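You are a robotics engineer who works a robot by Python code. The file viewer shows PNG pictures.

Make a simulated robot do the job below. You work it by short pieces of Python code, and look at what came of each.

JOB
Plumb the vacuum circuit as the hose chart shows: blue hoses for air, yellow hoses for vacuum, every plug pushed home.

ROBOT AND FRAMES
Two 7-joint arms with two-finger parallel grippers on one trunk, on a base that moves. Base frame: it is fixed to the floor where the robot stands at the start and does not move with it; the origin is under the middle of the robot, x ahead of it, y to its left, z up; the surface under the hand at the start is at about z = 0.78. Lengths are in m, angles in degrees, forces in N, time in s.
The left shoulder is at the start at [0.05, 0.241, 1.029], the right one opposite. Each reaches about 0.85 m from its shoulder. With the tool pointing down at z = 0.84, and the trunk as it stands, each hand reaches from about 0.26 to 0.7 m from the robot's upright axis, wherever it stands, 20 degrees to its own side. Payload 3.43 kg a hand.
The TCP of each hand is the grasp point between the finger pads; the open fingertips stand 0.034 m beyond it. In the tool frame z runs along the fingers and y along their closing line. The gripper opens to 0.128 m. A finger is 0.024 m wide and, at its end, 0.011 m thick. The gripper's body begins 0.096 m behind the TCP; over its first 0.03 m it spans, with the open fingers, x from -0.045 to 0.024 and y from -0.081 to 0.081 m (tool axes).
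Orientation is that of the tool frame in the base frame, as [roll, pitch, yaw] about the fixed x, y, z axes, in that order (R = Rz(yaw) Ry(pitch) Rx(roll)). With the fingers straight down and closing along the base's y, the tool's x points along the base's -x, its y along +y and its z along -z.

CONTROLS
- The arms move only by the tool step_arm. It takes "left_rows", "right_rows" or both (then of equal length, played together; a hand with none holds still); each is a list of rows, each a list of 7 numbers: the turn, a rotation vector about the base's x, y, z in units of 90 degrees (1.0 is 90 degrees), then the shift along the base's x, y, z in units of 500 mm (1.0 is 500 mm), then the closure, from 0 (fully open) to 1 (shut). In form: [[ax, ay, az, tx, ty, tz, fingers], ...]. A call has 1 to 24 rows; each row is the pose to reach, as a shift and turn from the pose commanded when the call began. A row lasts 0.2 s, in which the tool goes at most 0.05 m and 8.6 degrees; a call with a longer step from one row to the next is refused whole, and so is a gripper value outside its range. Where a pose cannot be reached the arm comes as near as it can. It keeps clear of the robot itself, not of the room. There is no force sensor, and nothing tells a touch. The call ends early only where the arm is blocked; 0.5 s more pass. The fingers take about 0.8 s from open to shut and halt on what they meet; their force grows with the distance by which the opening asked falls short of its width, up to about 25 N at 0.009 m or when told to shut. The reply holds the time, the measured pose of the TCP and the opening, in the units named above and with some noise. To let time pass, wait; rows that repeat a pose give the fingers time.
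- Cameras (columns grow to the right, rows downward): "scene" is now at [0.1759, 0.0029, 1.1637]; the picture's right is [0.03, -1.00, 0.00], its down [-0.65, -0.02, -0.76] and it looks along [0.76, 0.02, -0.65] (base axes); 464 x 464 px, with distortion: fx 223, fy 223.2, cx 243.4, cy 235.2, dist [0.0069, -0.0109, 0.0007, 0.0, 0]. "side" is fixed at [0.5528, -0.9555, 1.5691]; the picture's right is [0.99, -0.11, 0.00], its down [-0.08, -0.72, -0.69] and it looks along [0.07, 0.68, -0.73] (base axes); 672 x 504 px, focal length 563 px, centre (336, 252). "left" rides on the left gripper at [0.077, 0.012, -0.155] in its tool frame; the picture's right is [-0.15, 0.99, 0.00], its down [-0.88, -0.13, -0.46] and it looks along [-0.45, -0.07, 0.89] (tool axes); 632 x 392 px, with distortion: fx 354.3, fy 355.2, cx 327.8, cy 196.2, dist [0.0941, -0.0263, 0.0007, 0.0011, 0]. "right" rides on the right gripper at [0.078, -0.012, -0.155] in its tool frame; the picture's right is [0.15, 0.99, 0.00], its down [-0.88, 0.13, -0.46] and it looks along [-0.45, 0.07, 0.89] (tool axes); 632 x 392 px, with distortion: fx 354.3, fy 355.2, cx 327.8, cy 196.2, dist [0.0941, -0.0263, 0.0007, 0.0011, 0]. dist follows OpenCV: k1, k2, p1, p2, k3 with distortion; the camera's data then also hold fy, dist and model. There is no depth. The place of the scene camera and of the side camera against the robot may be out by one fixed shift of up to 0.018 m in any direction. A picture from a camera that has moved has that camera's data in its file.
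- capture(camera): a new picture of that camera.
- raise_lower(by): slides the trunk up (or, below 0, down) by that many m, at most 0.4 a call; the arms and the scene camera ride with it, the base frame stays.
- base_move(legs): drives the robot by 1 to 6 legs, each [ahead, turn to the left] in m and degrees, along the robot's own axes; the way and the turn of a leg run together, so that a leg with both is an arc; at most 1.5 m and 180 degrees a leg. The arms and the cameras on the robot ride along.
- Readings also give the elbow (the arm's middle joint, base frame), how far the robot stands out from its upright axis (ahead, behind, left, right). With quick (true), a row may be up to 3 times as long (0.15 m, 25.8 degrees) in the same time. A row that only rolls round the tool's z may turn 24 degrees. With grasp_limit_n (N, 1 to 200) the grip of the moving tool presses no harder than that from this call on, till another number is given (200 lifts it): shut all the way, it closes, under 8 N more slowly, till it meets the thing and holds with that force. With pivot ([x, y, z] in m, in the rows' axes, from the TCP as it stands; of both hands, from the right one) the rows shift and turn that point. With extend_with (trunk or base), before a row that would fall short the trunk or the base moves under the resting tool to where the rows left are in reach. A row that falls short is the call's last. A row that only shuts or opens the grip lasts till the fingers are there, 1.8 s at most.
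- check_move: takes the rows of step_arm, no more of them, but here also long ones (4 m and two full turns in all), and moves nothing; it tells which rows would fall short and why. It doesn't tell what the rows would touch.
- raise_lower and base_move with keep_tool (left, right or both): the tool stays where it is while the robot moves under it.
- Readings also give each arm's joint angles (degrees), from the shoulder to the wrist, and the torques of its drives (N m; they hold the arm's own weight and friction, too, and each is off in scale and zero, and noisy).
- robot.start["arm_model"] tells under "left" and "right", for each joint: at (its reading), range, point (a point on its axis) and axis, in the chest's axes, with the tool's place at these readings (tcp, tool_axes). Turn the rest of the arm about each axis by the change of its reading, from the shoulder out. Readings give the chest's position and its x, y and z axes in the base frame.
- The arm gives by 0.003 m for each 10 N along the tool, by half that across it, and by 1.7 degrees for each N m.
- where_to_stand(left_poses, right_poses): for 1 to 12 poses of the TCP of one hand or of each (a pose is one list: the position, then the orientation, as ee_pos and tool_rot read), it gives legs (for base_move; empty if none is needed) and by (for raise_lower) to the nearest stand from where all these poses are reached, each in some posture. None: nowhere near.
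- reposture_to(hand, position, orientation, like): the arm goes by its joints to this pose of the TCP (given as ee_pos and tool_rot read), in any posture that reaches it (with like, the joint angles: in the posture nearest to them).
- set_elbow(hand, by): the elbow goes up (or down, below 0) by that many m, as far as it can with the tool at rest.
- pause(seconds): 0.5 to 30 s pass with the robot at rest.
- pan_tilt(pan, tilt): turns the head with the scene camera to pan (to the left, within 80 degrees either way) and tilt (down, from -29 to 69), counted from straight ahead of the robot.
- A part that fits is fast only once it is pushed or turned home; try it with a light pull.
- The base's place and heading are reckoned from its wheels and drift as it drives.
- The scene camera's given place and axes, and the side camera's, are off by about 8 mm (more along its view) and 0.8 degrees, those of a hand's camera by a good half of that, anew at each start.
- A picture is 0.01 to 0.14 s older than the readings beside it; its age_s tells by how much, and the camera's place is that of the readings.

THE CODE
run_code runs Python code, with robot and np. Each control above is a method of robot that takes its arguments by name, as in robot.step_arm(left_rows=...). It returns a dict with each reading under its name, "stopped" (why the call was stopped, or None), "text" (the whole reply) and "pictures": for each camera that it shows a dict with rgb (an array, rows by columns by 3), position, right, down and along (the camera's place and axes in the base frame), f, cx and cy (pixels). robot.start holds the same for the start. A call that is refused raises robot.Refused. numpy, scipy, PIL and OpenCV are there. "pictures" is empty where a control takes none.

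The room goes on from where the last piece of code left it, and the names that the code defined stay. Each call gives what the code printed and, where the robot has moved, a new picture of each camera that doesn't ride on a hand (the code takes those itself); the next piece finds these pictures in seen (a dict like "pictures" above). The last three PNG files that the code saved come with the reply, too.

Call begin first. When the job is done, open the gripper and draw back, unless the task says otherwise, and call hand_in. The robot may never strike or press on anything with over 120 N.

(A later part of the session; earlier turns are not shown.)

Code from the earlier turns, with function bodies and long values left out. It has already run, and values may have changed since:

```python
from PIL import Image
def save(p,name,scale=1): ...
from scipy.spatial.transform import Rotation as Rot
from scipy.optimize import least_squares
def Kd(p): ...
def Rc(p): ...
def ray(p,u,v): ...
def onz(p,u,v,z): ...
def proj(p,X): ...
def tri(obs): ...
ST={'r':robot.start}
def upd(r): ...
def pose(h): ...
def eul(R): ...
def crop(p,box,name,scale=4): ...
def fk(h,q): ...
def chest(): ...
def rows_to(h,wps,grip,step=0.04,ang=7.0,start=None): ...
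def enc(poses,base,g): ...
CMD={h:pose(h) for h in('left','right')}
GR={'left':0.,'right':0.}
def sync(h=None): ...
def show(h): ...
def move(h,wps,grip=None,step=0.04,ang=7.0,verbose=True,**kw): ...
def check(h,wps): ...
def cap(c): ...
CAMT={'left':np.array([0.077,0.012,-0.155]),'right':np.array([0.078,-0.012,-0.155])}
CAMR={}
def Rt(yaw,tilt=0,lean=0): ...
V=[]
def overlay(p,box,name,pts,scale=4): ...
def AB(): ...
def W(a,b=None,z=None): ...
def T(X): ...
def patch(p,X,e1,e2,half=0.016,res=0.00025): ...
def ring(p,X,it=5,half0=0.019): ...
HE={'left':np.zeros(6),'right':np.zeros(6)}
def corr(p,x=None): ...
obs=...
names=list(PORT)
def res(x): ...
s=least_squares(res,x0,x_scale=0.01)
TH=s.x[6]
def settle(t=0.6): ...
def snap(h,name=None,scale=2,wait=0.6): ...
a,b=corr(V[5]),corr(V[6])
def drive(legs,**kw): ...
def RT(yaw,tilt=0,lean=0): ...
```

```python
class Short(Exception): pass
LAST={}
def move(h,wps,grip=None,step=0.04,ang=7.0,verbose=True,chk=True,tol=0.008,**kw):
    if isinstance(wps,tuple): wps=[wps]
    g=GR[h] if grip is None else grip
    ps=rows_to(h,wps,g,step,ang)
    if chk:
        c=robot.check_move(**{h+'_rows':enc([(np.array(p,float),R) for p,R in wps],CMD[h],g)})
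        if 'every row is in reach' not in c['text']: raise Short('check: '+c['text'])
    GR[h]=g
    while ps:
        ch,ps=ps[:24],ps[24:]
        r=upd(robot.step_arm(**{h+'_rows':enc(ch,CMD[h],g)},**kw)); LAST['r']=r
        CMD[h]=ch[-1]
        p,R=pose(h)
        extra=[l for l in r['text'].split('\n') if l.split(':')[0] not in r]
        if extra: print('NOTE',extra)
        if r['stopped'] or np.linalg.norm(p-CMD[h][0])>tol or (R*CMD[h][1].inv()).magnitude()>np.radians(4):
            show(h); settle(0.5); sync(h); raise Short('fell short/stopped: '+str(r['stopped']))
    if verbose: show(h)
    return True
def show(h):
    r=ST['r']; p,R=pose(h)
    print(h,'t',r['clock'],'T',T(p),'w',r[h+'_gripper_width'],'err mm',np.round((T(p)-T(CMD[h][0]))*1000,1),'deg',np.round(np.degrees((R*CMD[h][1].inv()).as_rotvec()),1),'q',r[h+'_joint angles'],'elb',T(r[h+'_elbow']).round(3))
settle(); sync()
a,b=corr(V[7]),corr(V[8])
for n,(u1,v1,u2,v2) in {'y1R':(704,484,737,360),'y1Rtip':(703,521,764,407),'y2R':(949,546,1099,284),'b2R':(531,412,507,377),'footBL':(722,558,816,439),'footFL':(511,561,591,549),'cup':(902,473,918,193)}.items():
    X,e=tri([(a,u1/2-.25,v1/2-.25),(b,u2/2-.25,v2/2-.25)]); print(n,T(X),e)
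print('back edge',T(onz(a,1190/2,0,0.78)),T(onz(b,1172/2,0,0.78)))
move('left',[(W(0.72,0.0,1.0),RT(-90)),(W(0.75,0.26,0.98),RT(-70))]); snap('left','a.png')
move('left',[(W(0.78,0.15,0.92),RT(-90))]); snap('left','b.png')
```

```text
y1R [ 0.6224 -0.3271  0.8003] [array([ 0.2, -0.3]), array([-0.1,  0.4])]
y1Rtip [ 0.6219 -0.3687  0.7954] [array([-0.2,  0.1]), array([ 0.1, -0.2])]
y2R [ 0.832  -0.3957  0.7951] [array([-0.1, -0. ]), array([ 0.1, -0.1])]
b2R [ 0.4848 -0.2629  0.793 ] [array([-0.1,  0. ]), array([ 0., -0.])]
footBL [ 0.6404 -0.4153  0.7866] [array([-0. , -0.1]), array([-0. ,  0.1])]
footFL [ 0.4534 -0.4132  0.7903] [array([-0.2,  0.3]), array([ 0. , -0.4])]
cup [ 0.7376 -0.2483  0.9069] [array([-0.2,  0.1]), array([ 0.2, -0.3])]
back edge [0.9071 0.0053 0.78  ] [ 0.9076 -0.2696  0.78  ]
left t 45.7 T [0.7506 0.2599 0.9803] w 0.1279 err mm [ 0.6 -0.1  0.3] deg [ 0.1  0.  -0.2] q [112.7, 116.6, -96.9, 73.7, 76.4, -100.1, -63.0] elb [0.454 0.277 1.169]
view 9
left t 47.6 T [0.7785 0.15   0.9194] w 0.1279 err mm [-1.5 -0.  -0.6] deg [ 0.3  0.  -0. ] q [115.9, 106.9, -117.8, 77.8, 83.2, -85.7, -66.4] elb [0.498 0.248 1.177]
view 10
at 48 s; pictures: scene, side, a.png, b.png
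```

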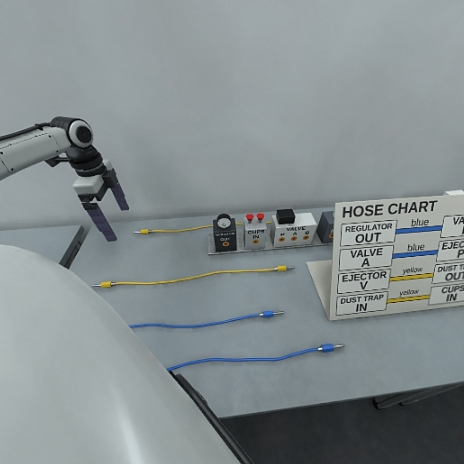

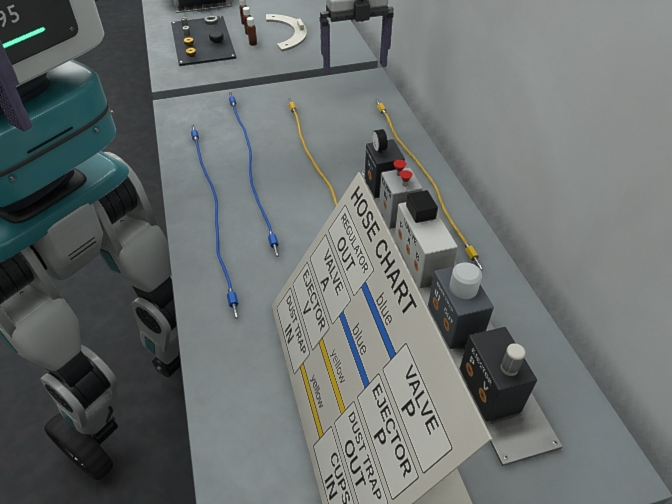

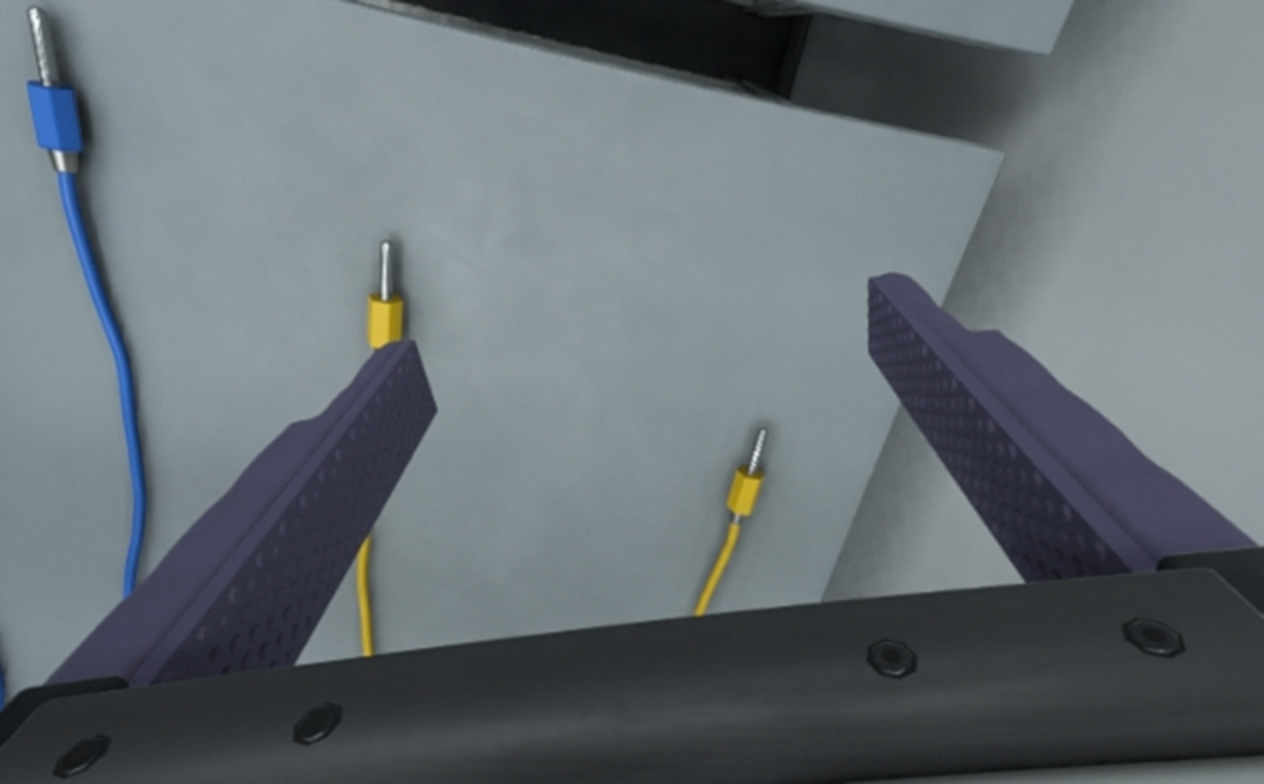

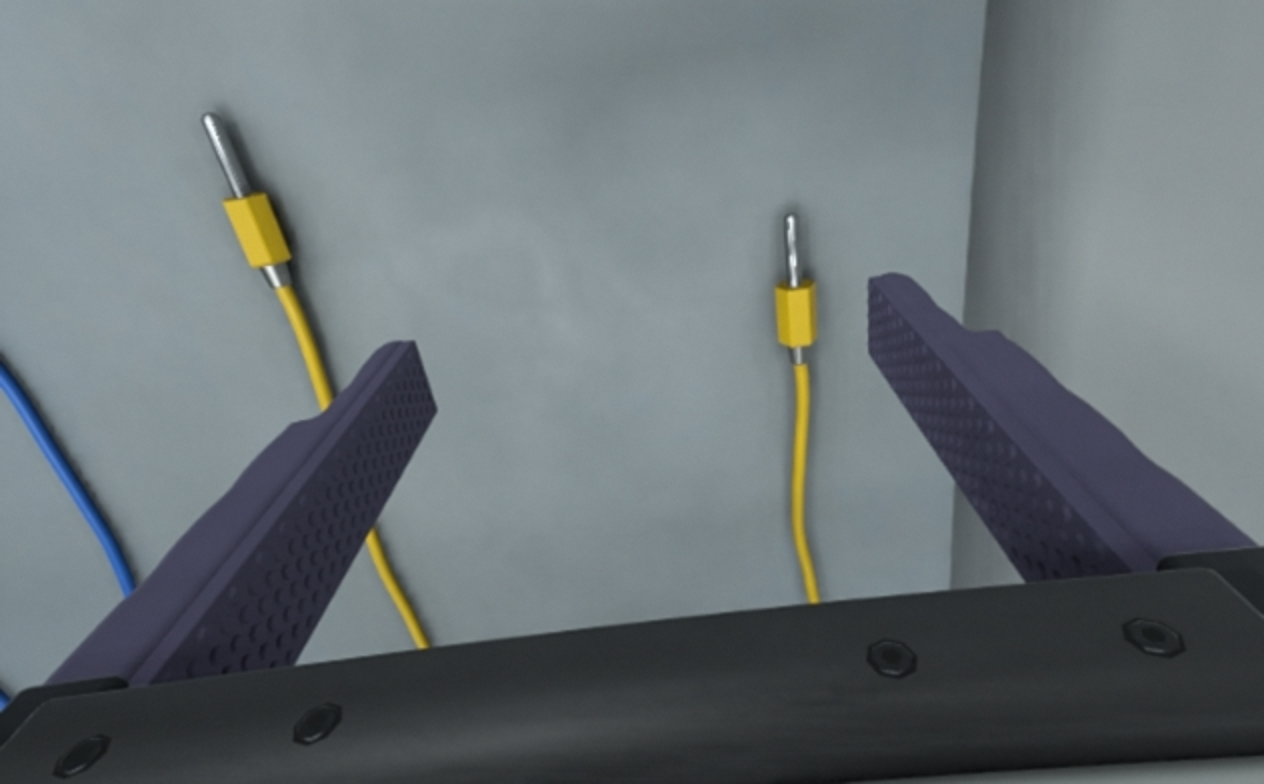

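```python
def px(u,v,s=2): return ((u+0.5)/s-0.5,(v+0.5)/s-0.5)
a,b=corr(V[9]),corr(V[10])
for n,(u1,v1,u2,v2) in {'y2Ltip':(763,431,790,216),'y2L':(745,491,795,314),'y2Lfer':(735,524,800,364),'y1Ltip':(386,243,209,117),'y1L':(385,321,257,230)}.items():
    X,e=tri([(a,*px(u1,v1)),(b,*px(u2,v2))]); print(n,T(X),e)
print('corner',T(onz(a,*px(1003,153),0.785)))
for u,v in [(207,113),(244,197),(271,264),(283,287),(223,203),(265,193),(776,288),(816,285)]: print(T(onz(b,*px(u,v),0.793)))
crop(V[10],(90,45,170,165),'a.png',8)
```

```text
y2Ltip [0.8341 0.1529 0.7926] [array([-0.6,  0.1]), array([ 0.7, -0.5])]
y2L [0.8342 0.1116 0.7927] [array([-0.8,  0.2]), array([ 1. , -0.7])]
y2Lfer [0.8347 0.0879 0.7929] [array([-0.4,  0.1]), array([ 0.5, -0.4])]
y1Ltip [0.6249 0.2178 0.7922] [array([-0.4,  0.3]), array([ 0.4, -0.6])]
y1L [0.6258 0.177  0.7935] [array([-0.6,  0.4]), array([ 0.6, -0.8])]
corner [0.9056 0.316  0.785 ]
[0.6248 0.2188 0.793 ]
[0.6252 0.189  0.793 ]
[0.6248 0.1627 0.793 ]
[0.6257 0.153  0.793 ]
[0.6166 0.1879 0.793 ]
[0.6335 0.1895 0.793 ]
[0.8261 0.1239 0.793 ]
[0.8426 0.1227 0.793 ]
at 48 s; pictures: a.png
```

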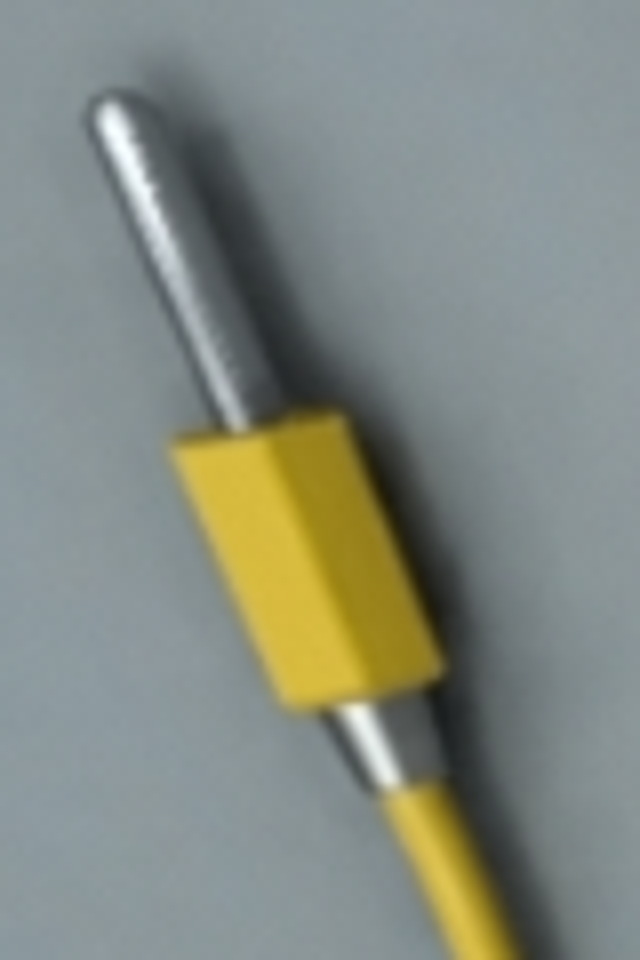

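```python
def gw(w): return float(np.clip(1-w/0.128,0,1))
def grip(h,g,n=1,**kw):
    GR[h]=g
    r=upd(robot.step_arm(**{h+'_rows':[[0,0,0,0,0,0,g]]*n},**kw)); show(h)
move('left',(W(0.8342,0.111,0.86),RT(-90)),grip=gw(0.04)); snap('left','a.png')
p=corr(V[-1]); show('left')
overlay(p,(200,80,460,300),'b.png',{'plug':W(0.8342,0.1116,0.793),'tip':W(0.8341,0.1529,0.7926),'f':[pose('left')[0]+pose('left')[1].apply([x,y,0.034]) for x in(-0.012,0.012) for y in(-0.02,0.02)]})
```

```text
left t 49.8 T [0.8354 0.1093 0.8611] w 0.0399 err mm [ 1.2 -1.7  1.1] deg [ 0.3 -0.4  0.1] q [108.9, 86.2, -138.1, 58.0, 107.3, -66.0, -71.6] elb [0.564 0.179 1.213]
view 11
left t 50.4 T [0.8354 0.1091 0.8611] w 0.0399 err mm [ 1.2 -1.9  1.1] deg [ 0.3 -0.4 -0. ] q [108.9, 86.2, -138.1, 58.0, 107.3, -66.0, -71.6] elb [0.564 0.179 1.213]
at 50 s; pictures: scene, side, a.png, b.png
```

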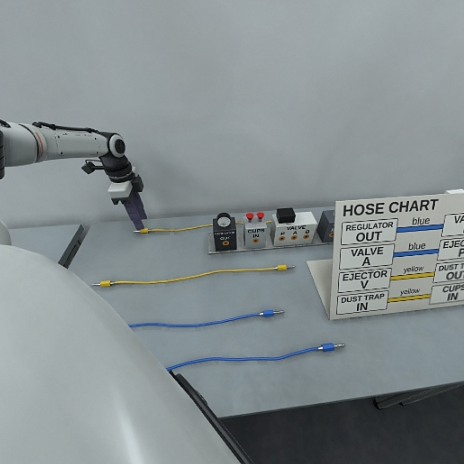

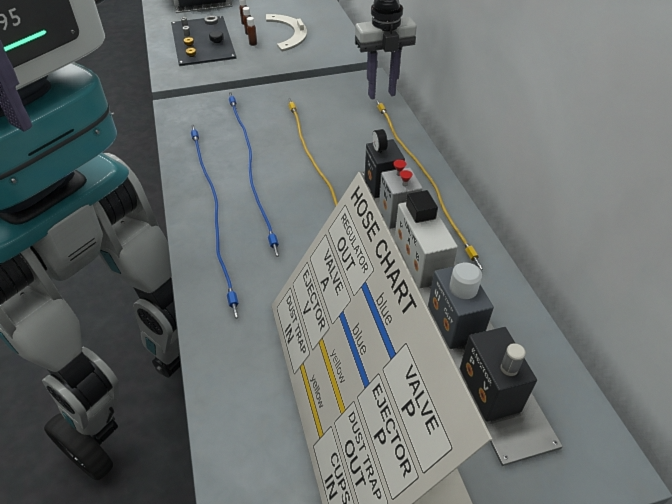

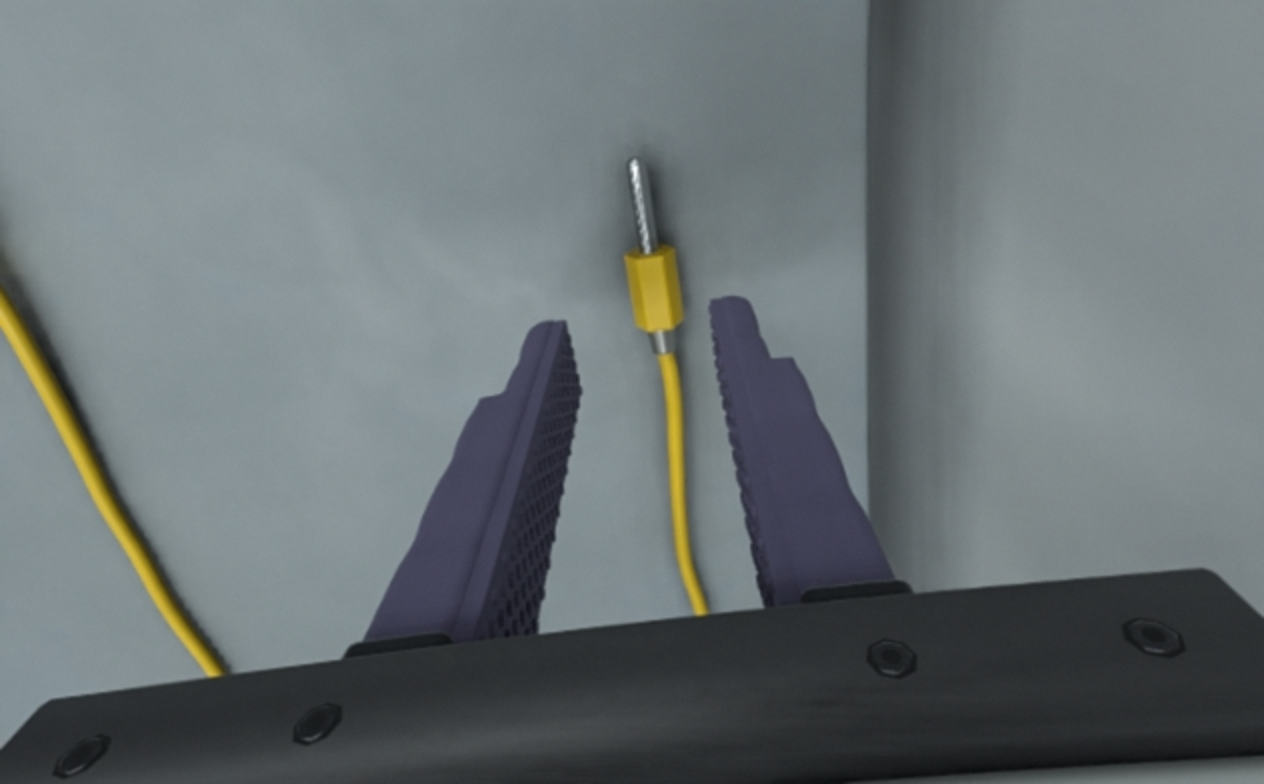

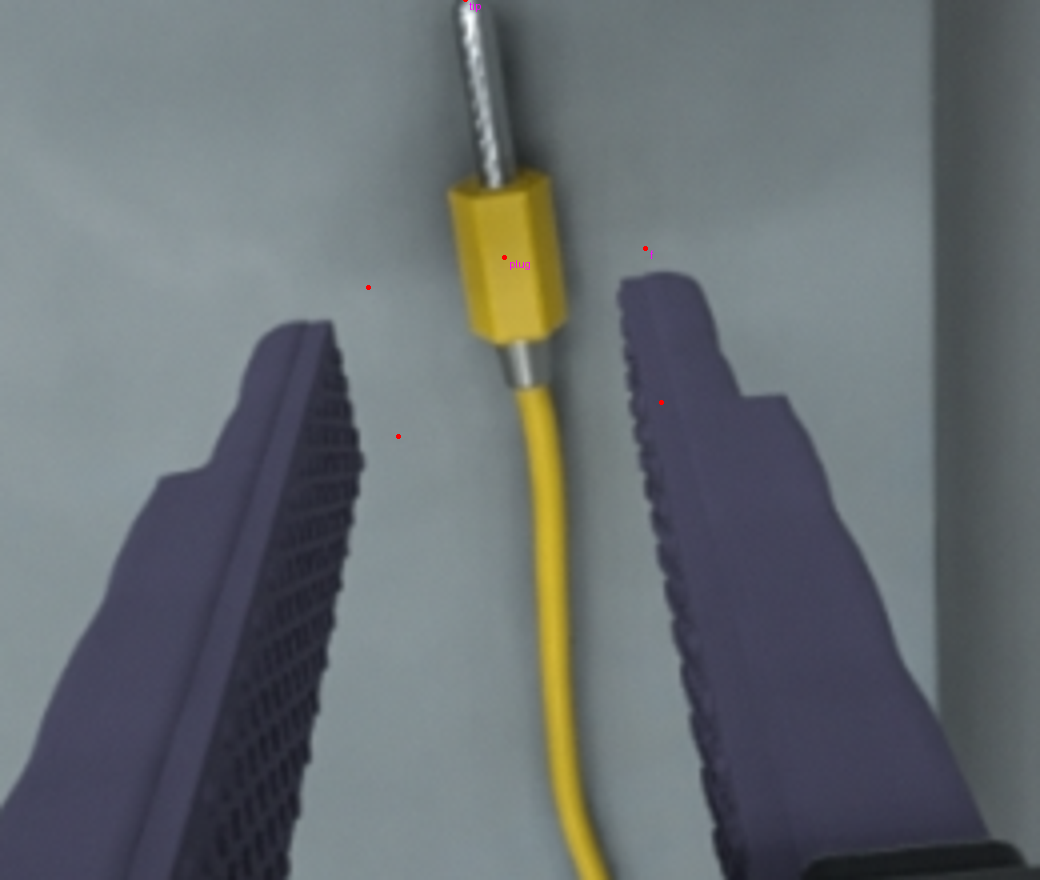

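```python
for p in V[5:]: print(p['tool'][1].inv().apply(p['position']-p['tool'][0]), np.degrees((CAMR['left'].inv()*p['tool'][1].inv()*Rot.from_matrix(Rc(p))).as_rotvec()))
```

```text
[ 0.0766  0.0111 -0.1533] [-0.1688  0.14    0.1168]
[ 0.0777  0.0109 -0.1554] [-0.0852  0.3062 -0.1403]
[ 0.0767  0.0118 -0.1535] [-0.0761  0.0927  0.0249]
[ 0.0782  0.0106 -0.1555] [-0.0252 -0.0198 -0.0445]
[ 0.0765  0.0109 -0.1534] [-0.055   0.1851 -0.1505]
[ 0.0755  0.0117 -0.1523] [-0.1393 -0.0006  0.0047]
[ 0.0774  0.0108 -0.1542] [-0.0639  0.0181 -0.0714]
at 50 s; pictures: none, as the robot has not moved
```

```python
for i in range(4):
    settle(0.5); r=robot.capture(camera='left'); p=r['pictures']['left']; print(p['position'],p['along'],ST['r']['left_ee_pos'],ST['r']['left_tool_rot'],ST['r']['chest position'],ST['r']['left_joint angles'])
for p in V: 
    print(p['tool'][1].inv().apply(p['position']-p['tool'][0])-CAMT['left'], p['position']-p['tool'][0]-p['tool'][1].apply(CAMT['left']))
```

```text
[0.8061 0.3148 1.0156] [ 0.0077 -0.4517 -0.8921] [0.8084, 0.2374, 0.8611] [179.6, -0.2, 98.9] [0.0988, -0.0888, 1.2149] [108.9, 86.2, -138.1, 58.0, 107.3, -66.0, -71.6]
[0.8061 0.3148 1.0156] [ 0.0077 -0.4516 -0.8921] [0.8084, 0.2374, 0.8611] [179.6, -0.2, 98.9] [0.0988, -0.0888, 1.2149] [108.9, 86.2, -138.1, 58.0, 107.3, -66.0, -71.6]
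[0.8061 0.3148 1.0156] [ 0.0077 -0.4516 -0.8921] [0.8084, 0.2374, 0.8611] [179.6, -0.2, 98.9] [0.0988, -0.0888, 1.2149] [108.9, 86.2, -138.1, 58.0, 107.3, -66.0, -71.6]
[0.8061 0.3148 1.0156] [ 0.0077 -0.4516 -0.8921] [0.8084, 0.2374, 0.8611] [179.6, -0.2, 98.9] [0.0988, -0.0888, 1.2149] [108.9, 86.2, -138.1, 58.0, 107.3, -66.0, -71.6]
[ 0.0008 -0.0017  0.0005] [-0.0014 -0.0012 -0.0008]
[ 0.0009 -0.0012  0.0003] [-0.0014 -0.0001 -0.0008]
[ 0.0011 -0.0001  0.0001] [-0.0007  0.0006 -0.0007]
[ 0.0019 -0.001   0.0005] [-0.001  -0.0009 -0.0017]
[ 0.0041 -0.0003 -0.0007] [-0.0033 -0.0009 -0.0025]
[-0.0004 -0.0009  0.0017] [-0.0009  0.0007 -0.0016]
[ 0.0007 -0.0011 -0.0004] [0.0006 0.0012 0.0002]
[-0.0003 -0.0002  0.0015] [-0.0001 -0.0003 -0.0015]
[ 0.0012 -0.0014 -0.0005] [-0.0011  0.0015  0.0005]
[-0.0005 -0.0011  0.0016] [-0.0007 -0.001  -0.0016]
[-0.0015 -0.0003  0.0027] [-0.0001 -0.0016 -0.0027]
[ 0.0004 -0.0012  0.0008] [-0.0013  0.0002 -0.0008]
at 52 s; pictures: scene, side
```

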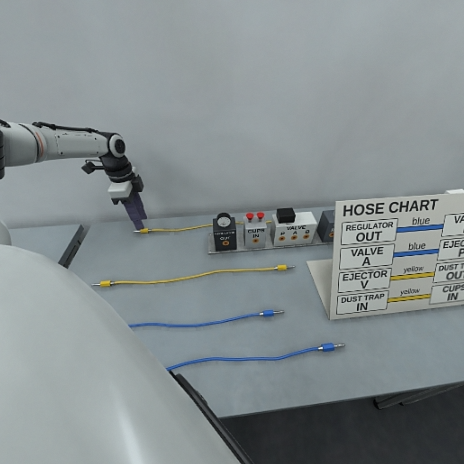

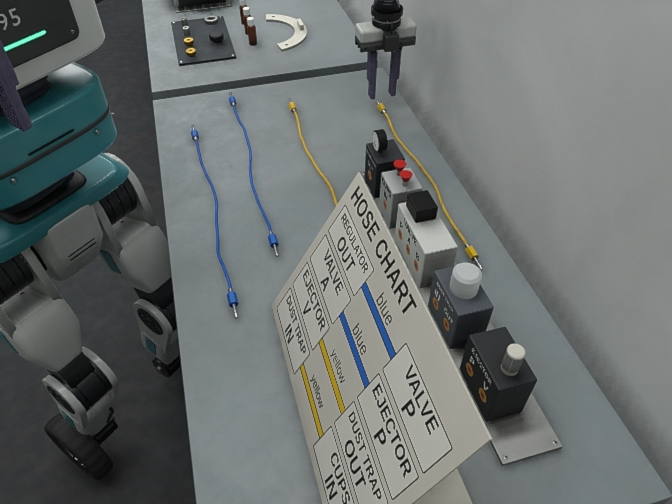

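```python
def fkpose(h):
    c,A=chest(); p,R,P=fk(h,ST['r'][h+'_joint angles']); return c+A@p, Rot.from_matrix(A@R)
move('left',(W(0.8365,0.114,0.83),RT(-90)),step=0.015)
for z in [0.826,0.823,0.821,0.819,0.817,0.815]:
    move('left',(W(0.8365,0.114,z),RT(-90)),verbose=False,chk=False)
    r=ST['r']; print(z,T(pose('left')[0]),T(fkpose('left')[0]),r['left_joint torques'])
    if fkpose('left')[0][2]-z>0.0045: break
snap('left','a.png')
```

```text
left t 53.4 T [0.8362 0.1136 0.829 ] w 0.0399 err mm [-0.3 -0.4 -1. ] deg [ 0.3 -0.4 -0. ] q [99.3, 81.9, -139.8, 53.4, 117.7, -59.3, -76.1] elb [0.576 0.157 1.21 ]
0.826 [0.8367 0.1146 0.8269] [0.8364 0.116  0.8269] [5.62, -1.47, 3.91, -2.46, 0.05, 0.02, 0.0]
0.823 [0.8366 0.1148 0.8244] [0.8365 0.116  0.8239] [6.07, -1.26, 3.74, -2.28, -0.03, -0.08, -0.01]
0.821 [0.8368 0.1138 0.822 ] [0.8368 0.1152 0.8221] [5.51, -0.33, 3.61, -2.53, 0.01, -0.17, -0.04]
0.819 [0.8372 0.1128 0.8187] [0.8374 0.1149 0.8203] [5.62, -0.71, 3.7, -2.98, -0.01, -0.09, -0.02]
0.817 [0.8389 0.1126 0.8168] [0.8373 0.1148 0.8186] [5.7, -0.6, 4.15, -2.89, 0.05, 0.01, -0.05]
0.815 [0.8364 0.1141 0.8146] [0.8365 0.1153 0.8141] [7.17, -0.99, 4.35, -2.92, 0.13, -0.02, 0.01]
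view 12
at 58 s; pictures: scene, side, a.png
```

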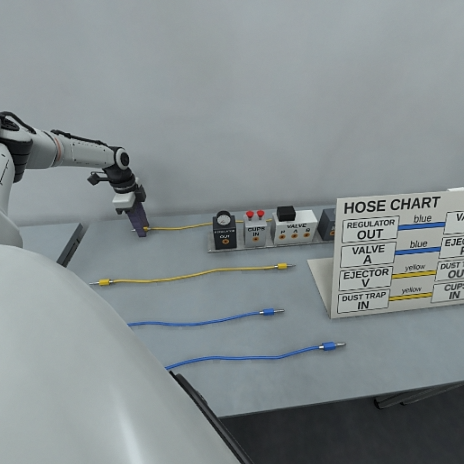

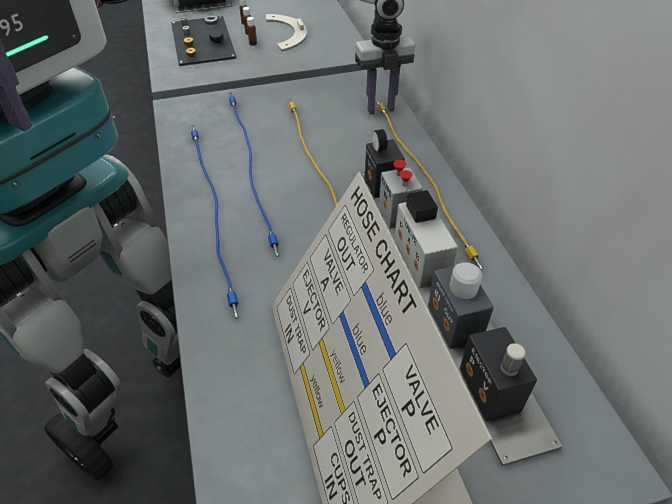

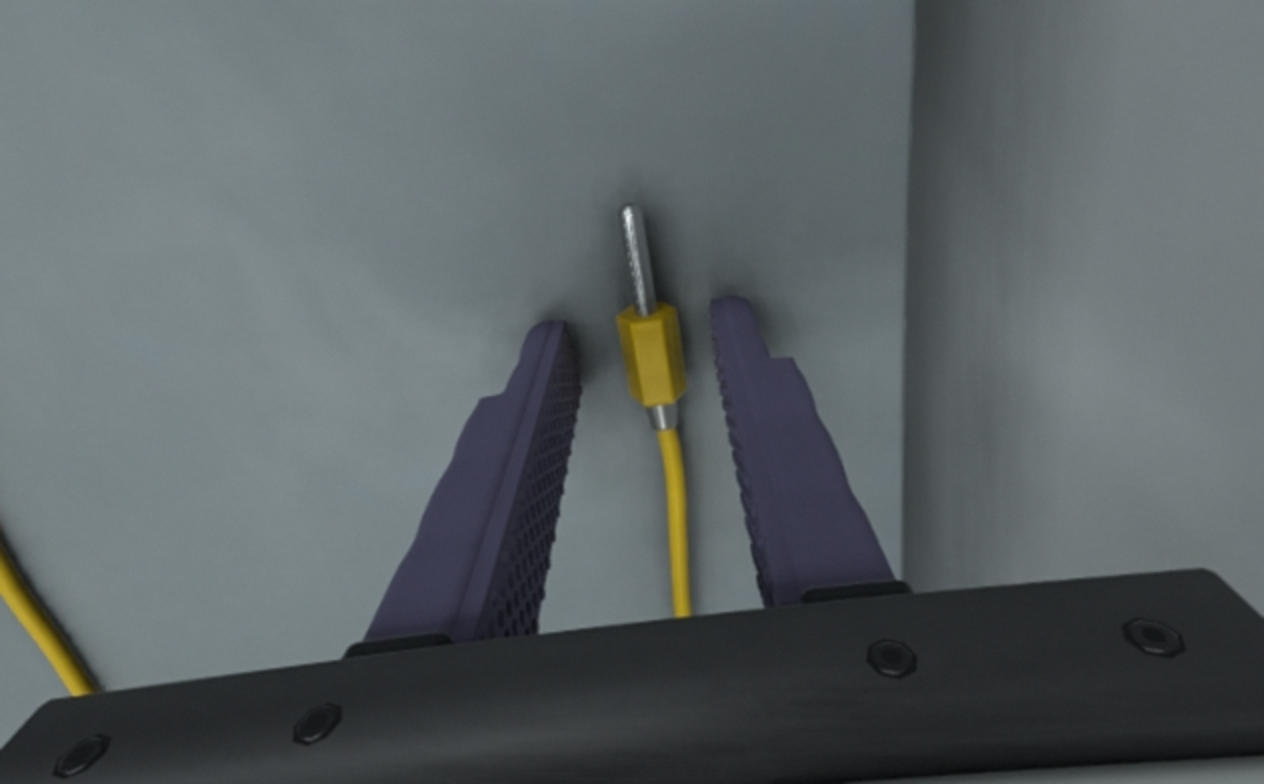

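```python
for z in [0.813,0.811,0.809]:
    move('left',(W(0.8365,0.114,z),RT(-90)),verbose=False,chk=False)
    r=ST['r']; print(z,T(pose('left')[0]),T(fkpose('left')[0]),r['left_joint torques'],r['chest position'])
    if fkpose('left')[0][2]-z>0.003: break
```

```text
0.813 [0.8382 0.1131 0.8147] [0.8366 0.1143 0.8131] [6.09, -0.73, 3.84, -2.09, 0.04, 0.06, 0.03] [0.0993, -0.0886, 1.2073]
0.811 [0.8383 0.1132 0.8146] [0.8367 0.1141 0.8135] [4.43, -0.58, 3.23, -1.55, 0.05, 0.09, -0.02] [0.0984, -0.0896, 1.2079]
0.809 [0.8376 0.113  0.8142] [0.8393 0.1145 0.8147] [4.83, -1.05, 2.68, -0.87, 0.12, 0.29, 0.01] [0.1001, -0.0888, 1.2079]
at 61 s; pictures: scene, side
```

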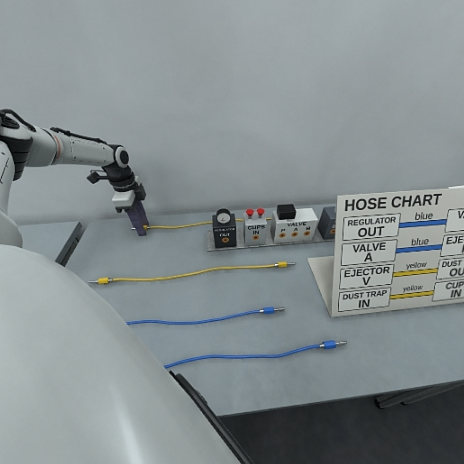

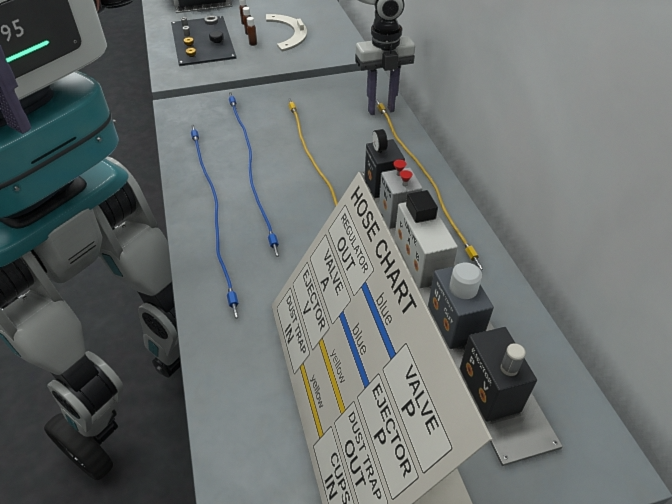

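```python
move('left',(W(0.8365,0.114,0.8155),RT(-90)),chk=False)
grip('left',1.0); p=snap('left'); crop(p,(260,70,400,240),'a.png',5)
move('left',(W(0.83,0.12,0.90),RT(-90)),step=0.02); p=snap('left'); crop(p,(260,70,400,240),'b.png',5)
w=[(W(0.80,0.14,1.02),RT(-90,0,0)),(W(0.78,0.12,1.2),RT(-90,0,-25)),(W(0.76,0.08,1.40),RT(-90,0,-50))]
print(RT(-90,0,-50).apply([0,0,1]))
```

```text
left t 62.0 T [0.8371 0.113  0.8145] w 0.0402 err mm [ 0.6 -1.  -1. ] deg [ 0.2  0.1 -0. ] q [96.9, 80.4, -140.0, 51.8, 120.8, -58.5, -77.4] elb [0.579 0.152 1.201]
left t 62.7 T [0.8371 0.113  0.8148] w 0.0158 err mm [ 0.6 -1.  -0.7] deg [ 0.2  0.1 -0. ] q [97.0, 80.5, -140.0, 51.9, 120.7, -58.5, -77.3] elb [0.579 0.152 1.201]
view 13
left t 64.7 T [0.8297 0.1216 0.9002] w 0.0 err mm [-0.3  1.6  0.2] deg [ 0.2  0.  -0. ] q [114.2, 92.3, -127.6, 62.0, 95.3, -77.9, -69.9] elb [0.55  0.204 1.199]
view 14
[-0.7568 -0.1188 -0.6428]
at 65 s; pictures: scene, side, a.png, b.png
```

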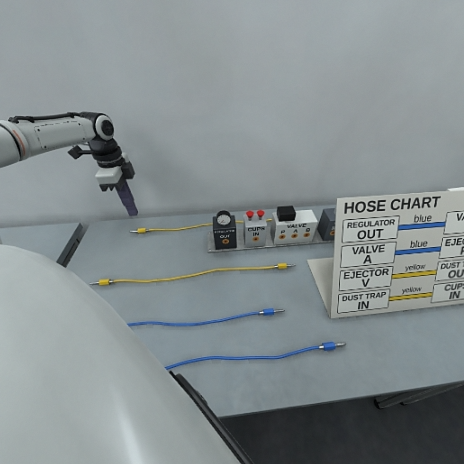

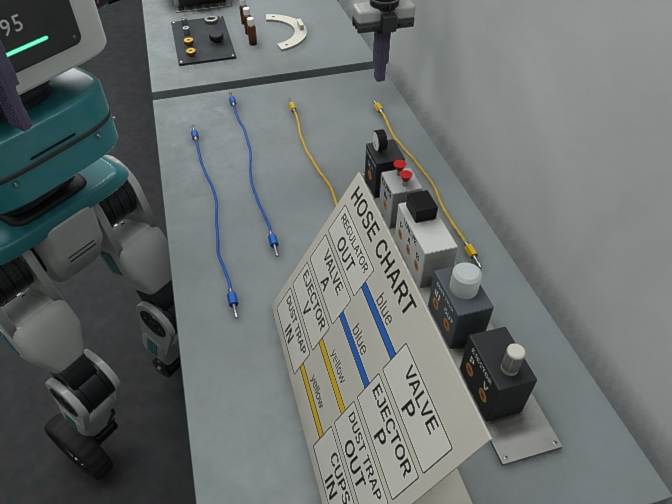

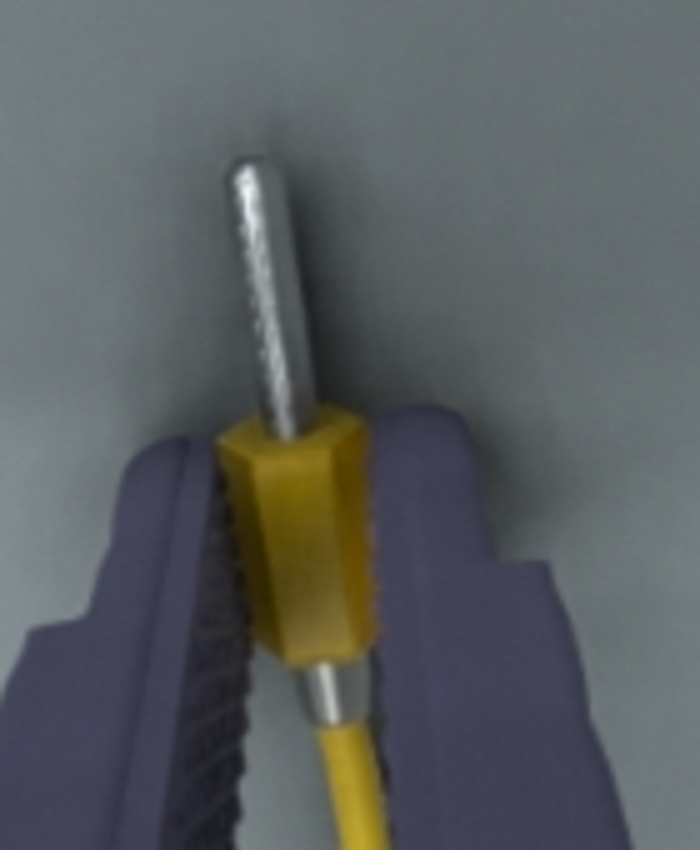

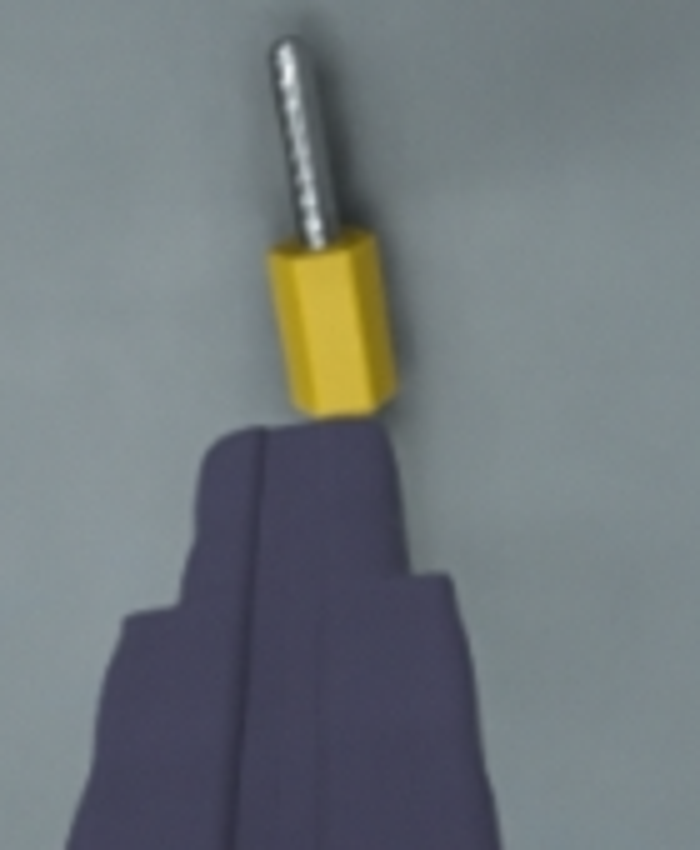

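```python
grip('left',gw(0.04))
p=snap('left','a.png')
# refit hand-eye with fingertips and table height
FT={'left':[(0.0399,[0.012,-1],(282.5,159.75)),(0.0399,[-0.012,-1],(290.25,195.25)),(0.0399,[0.012,1],(354.5,149.5)),
 (0.1279,[0.012,-1],px(414,341)),(0.1279,[-0.012,-1],px(437,410)),(0.1279,[0.012,1],px(869,279)),(0.1279,[-0.012,1],px(869,352))]}
def toolcam(h,x,like):
    q=dict(like); R=CAMR[h].as_matrix(); q['position']=CAMT[h].copy(); q['right'],q['down'],q['along']=R.T; q['h']=h
    return corr(q,x)
Rs=Rot.from_matrix([ (p['tool'][1].inv()*Rot.from_matrix(Rc(p))).as_matrix() for p in V[5:]]).mean(); CAMR['left']=Rs
print(np.mean([p['tool'][1].inv().apply(p['position']-p['tool'][0]) for p in V[5:]],0))
gen=[([(5,*px(371,283)),(6,*px(10,325))],0.78),([(5,*px(550,146)),(6,*px(173,161))],0.7875),
([(7,*px(703,521)),(8,*px(764,407))],0.7875),([(7,*px(535,457)),(8,*px(541,423))],0.7875),([(7,*px(902,473)),(8,*px(918,193))],None),
([(9,*px(763,431)),(10,*px(790,216)),(11,*px(634,160)),(12,*px(631,208))],0.7875),([(9,*px(386,243)),(10,*px(209,117))],0.7875)]
def res(x):
    th,a,z=x[6:9]; A=np.array([np.cos(th),np.sin(th),0]);B=np.array([-A[1],A[0],0])
    r=[]
    for i,k,u,v in obs:
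        X=a*A+x[9+names.index(k)]*B+[0,0,z]; r+=list((proj(corr(V[i],x[:6]),X)-[u,v])/1.2)
    for o,zz in gen:
        oo=[(corr(V[i],x[:6]),u,v) for i,u,v in o]; X,_=tri(oo)
        if zz: X[2]=zz
        for pp,u,v in oo: r+=list((proj(pp,X)-[u,v])/1.2)
    tc=toolcam('left',x[:6],V[0])
    for w_,(xx,sg),uv in FT['left']: r+=list((proj(tc,[xx,sg*w_/2,0.034])-uv)/1.0)
    return np.r_[r,x[:3]/0.004,x[3:6]/0.008]
s=least_squares(res,s.x,x_scale=0.01); print(s.x[:3],np.degrees(s.x[3:7]),s.x[7:]); print((s.fun[:-6]).round(1))
HE['left']=s.x[:6]
p=corr(V[-1])
```

```text
left t 66.3 T [0.8295 0.1195 0.8999] w 0.0399 err mm [-0.5 -0.5 -0.1] deg [ 0.3  0.1 -0. ] q [114.1, 92.1, -127.7, 62.0, 95.5, -77.8, -69.8] elb [0.548 0.201 1.198]
view 15
[ 0.0767  0.0114 -0.1542]
[ 0.0018 -0.0036 -0.0038] [-0.0388  0.3882 -0.2848  9.2902] [ 0.7109  0.8235 -0.1712 -0.2662 -0.3511 -0.3912 -0.4312 -0.52   -0.5643 -0.6513 -0.694 ]
[-0.3  0.2 -0.1  0.2 -0.1  0.1  0.1 -0.1 -0.  -0.  -0.6  0.1 -0.2 -0.4 -0.2 -0.   0.1 -0.5  0.3 -1.1  0.6 -1.   0.7 -0.9  0.8 -0.6 -1.1  0.4 -0.5
  0.  -0.4  0.2 -0.3  0.1  0.   0.4  0.1  0.3  0.3  0.1  0.3  0.7  0.3  0.1  0.  -0.1  0.1 -0.3 -0.  -0.4 -0.1 -0.5  0.1  1.2 -0.2  0.4 -0.2  0.2
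 -0.4  1.5 -1.6  0.9 -0.   0.4 -0.5  0.4 -0.2 -0.   0.  -0.5  0.1 -0.3  0.1 -0.4 -0.3  0.1  0.2 -0.4  0.2  1.   1.6  0.6  1.2  1.3 -2.6  1.5 -0.7
  0.5 -0.7 -0.2  1.3 -1.1  1.4  0.4 -1.4 -0.1  1.6 -1.8  1.8  0.  -1.8 -0.8 -1.7  2. ]
at 67 s; pictures: scene, side, a.png
```

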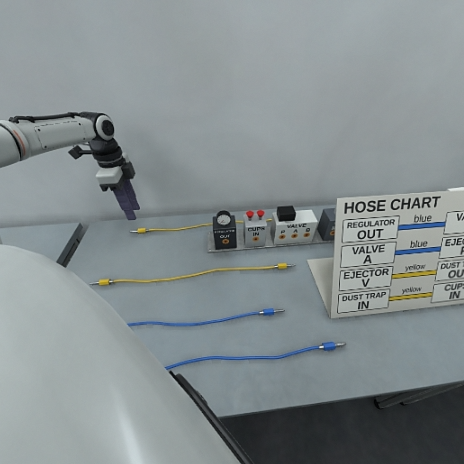

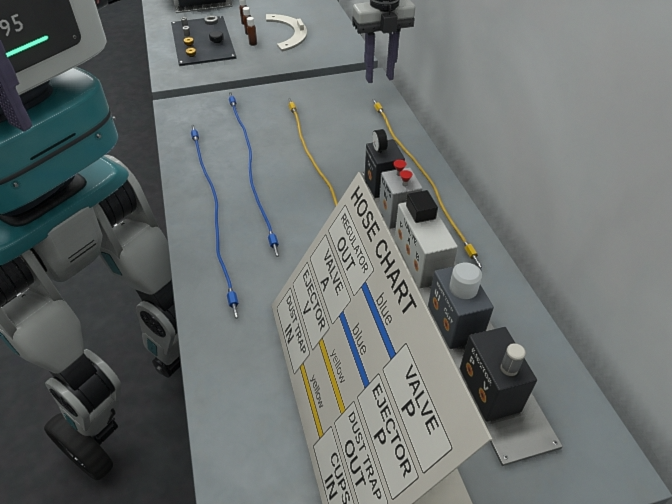

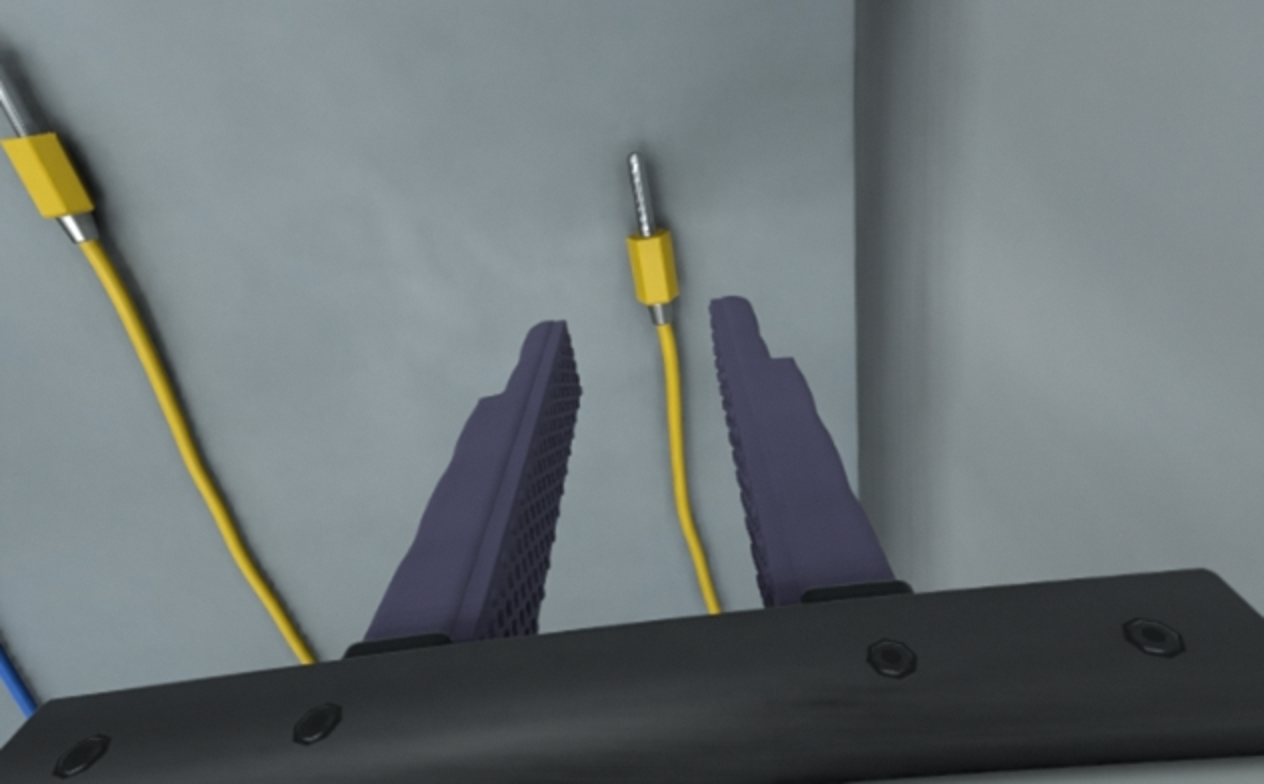

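```python
ZP=0.7875
def plugpose(p,tipuv,rearuv,z=ZP):
    p=corr(p); t=T(onz(p,*tipuv,z)); r_=T(onz(p,*rearuv,z)); d=t-r_; L=np.linalg.norm(d); d/=L
    c=(t+r_)/2-d*0.010
    print('plug centre',c,'len',round(L,4),'dir',np.degrees(np.arctan2(d[1],d[0])).round(1)); return c,np.degrees(np.arctan2(d[1],d[0]))
c,ang=plugpose(V[-1],px(633,153),px(662,324))
def strip(ps,box,name,scale=3):
    ims=[np.array(Image.fromarray(p['rgb']).crop(box).resize(((box[2]-box[0])*scale,(box[3]-box[1])*scale),Image.BICUBIC)) for p in ps]
    Image.fromarray(np.hstack(ims)).save(name)
R_=RT(ang-180)
move('left',[(W(c[0],c[1],0.83),R_),(W(c[0],c[1],0.8148),R_)],step=0.02)
ps=[snap('left',wait=0)]
grip('left',1.0); ps.append(snap('left',wait=0))
for z in (0.819,0.825,0.84):
    move('left',(W(c[0],c[1],z),R_),step=0.005); ps.append(snap('left',wait=0))
strip(ps,(285,85,370,230),'a.png',4)
```

```text
plug centre [0.8314 0.1196 0.7875] len 0.0663 dir 91.3
left t 68.4 T [0.831  0.1193 0.8146] w 0.0399 err mm [-0.5 -0.2 -0.2] deg [ 0.3  0.1 -0. ] q [94.7, 83.7, -133.1, 54.4, 114.9, -60.1, -74.2] elb [0.572 0.166 1.195]
view 16
left t 69.1 T [0.833  0.1195 0.8164] w 0.0157 err mm [ 1.6 -0.   1.6] deg [ 0.3  0.1 -0. ] q [94.9, 83.7, -132.9, 54.4, 114.6, -60.4, -74.1] elb [0.572 0.166 1.195]
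view 17
left t 69.8 T [0.8312 0.1197 0.8196] w 0.0157 err mm [-0.2  0.1  0.6] deg [0.3 0.2 0.1] q [96.0, 84.6, -132.5, 55.4, 112.9, -61.2, -73.3] elb [0.572 0.173 1.195]
view 18
left t 70.8 T [0.8312 0.12   0.825 ] w 0.0156 err mm [-0.3  0.4  0. ] deg [ 0.3  0.1 -0. ] q [97.1, 85.2, -131.8, 55.9, 111.4, -62.3, -72.8] elb [0.568 0.172 1.191]
view 19
left t 71.8 T [0.8313 0.1198 0.8401] w 0.0156 err mm [-0.1  0.2  0.1] deg [ 0.3  0.1 -0. ] q [100.0, 87.4, -129.5, 57.9, 106.9, -65.7, -71.3] elb [0.562 0.179 1.195]
view 20
at 72 s; pictures: scene, side, a.png
```

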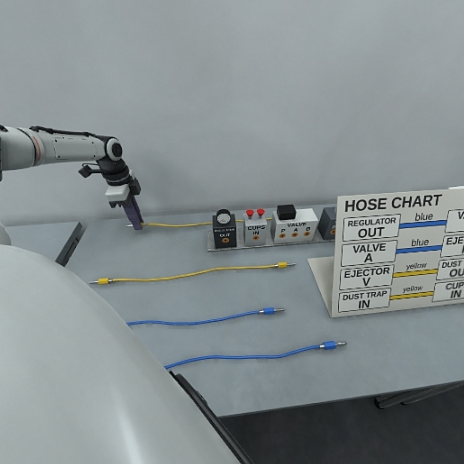

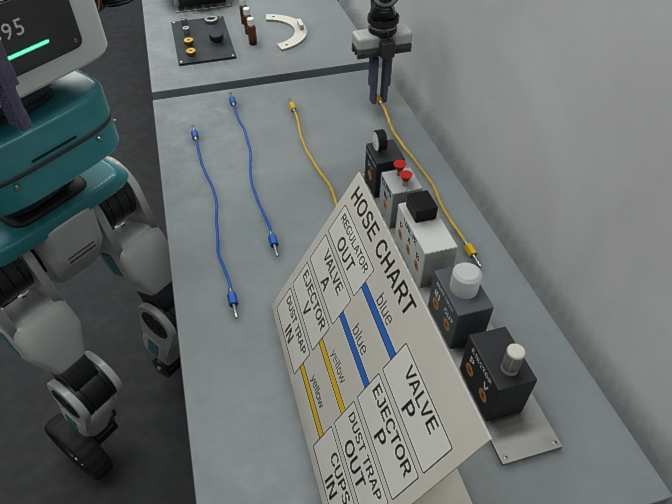

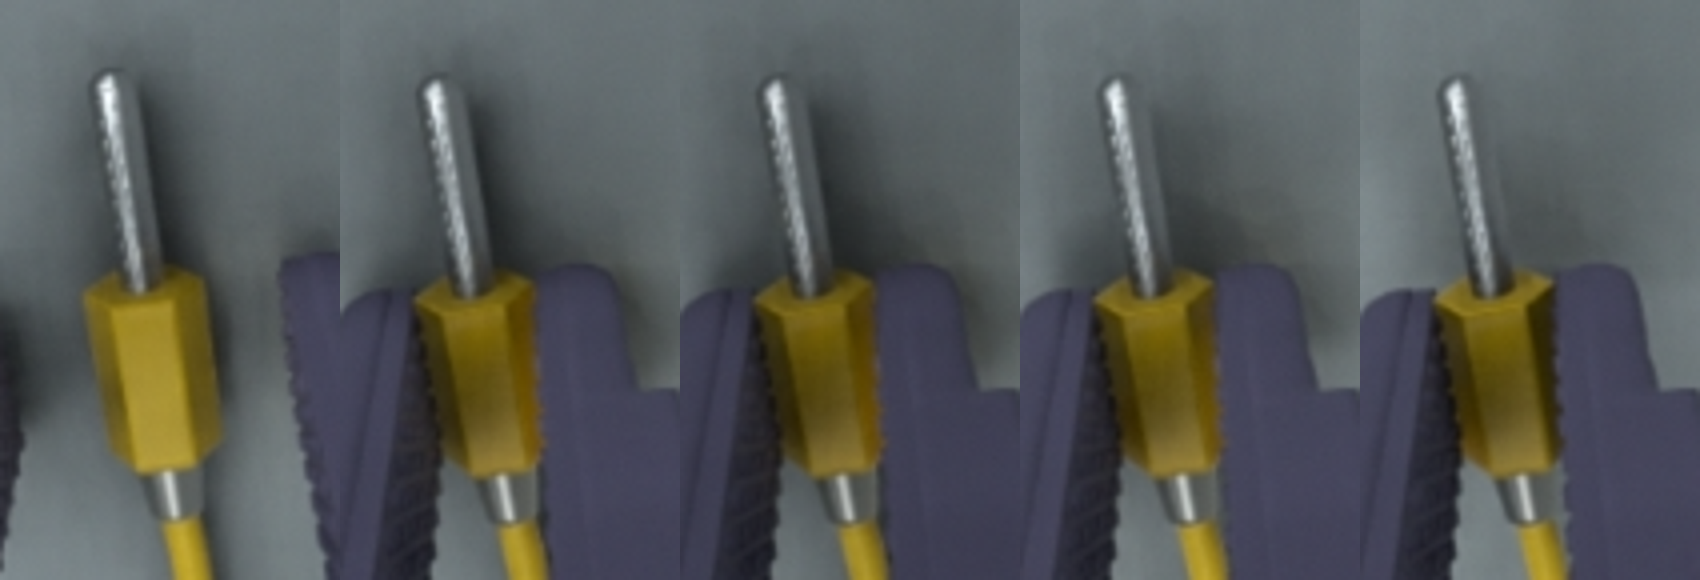

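```python
ps=[]
for i in range(5):
    ps.append(snap('left',wait=1.0)); print(ST['r']['left_gripper_width'])
strip(ps,(285,85,370,230),'a.png',4)
```

```text
view 21
0.0156
view 22
0.0156
view 23
0.0156
view 24
0.0156
view 25
0.0156
at 77 s; pictures: scene, side, a.png
```

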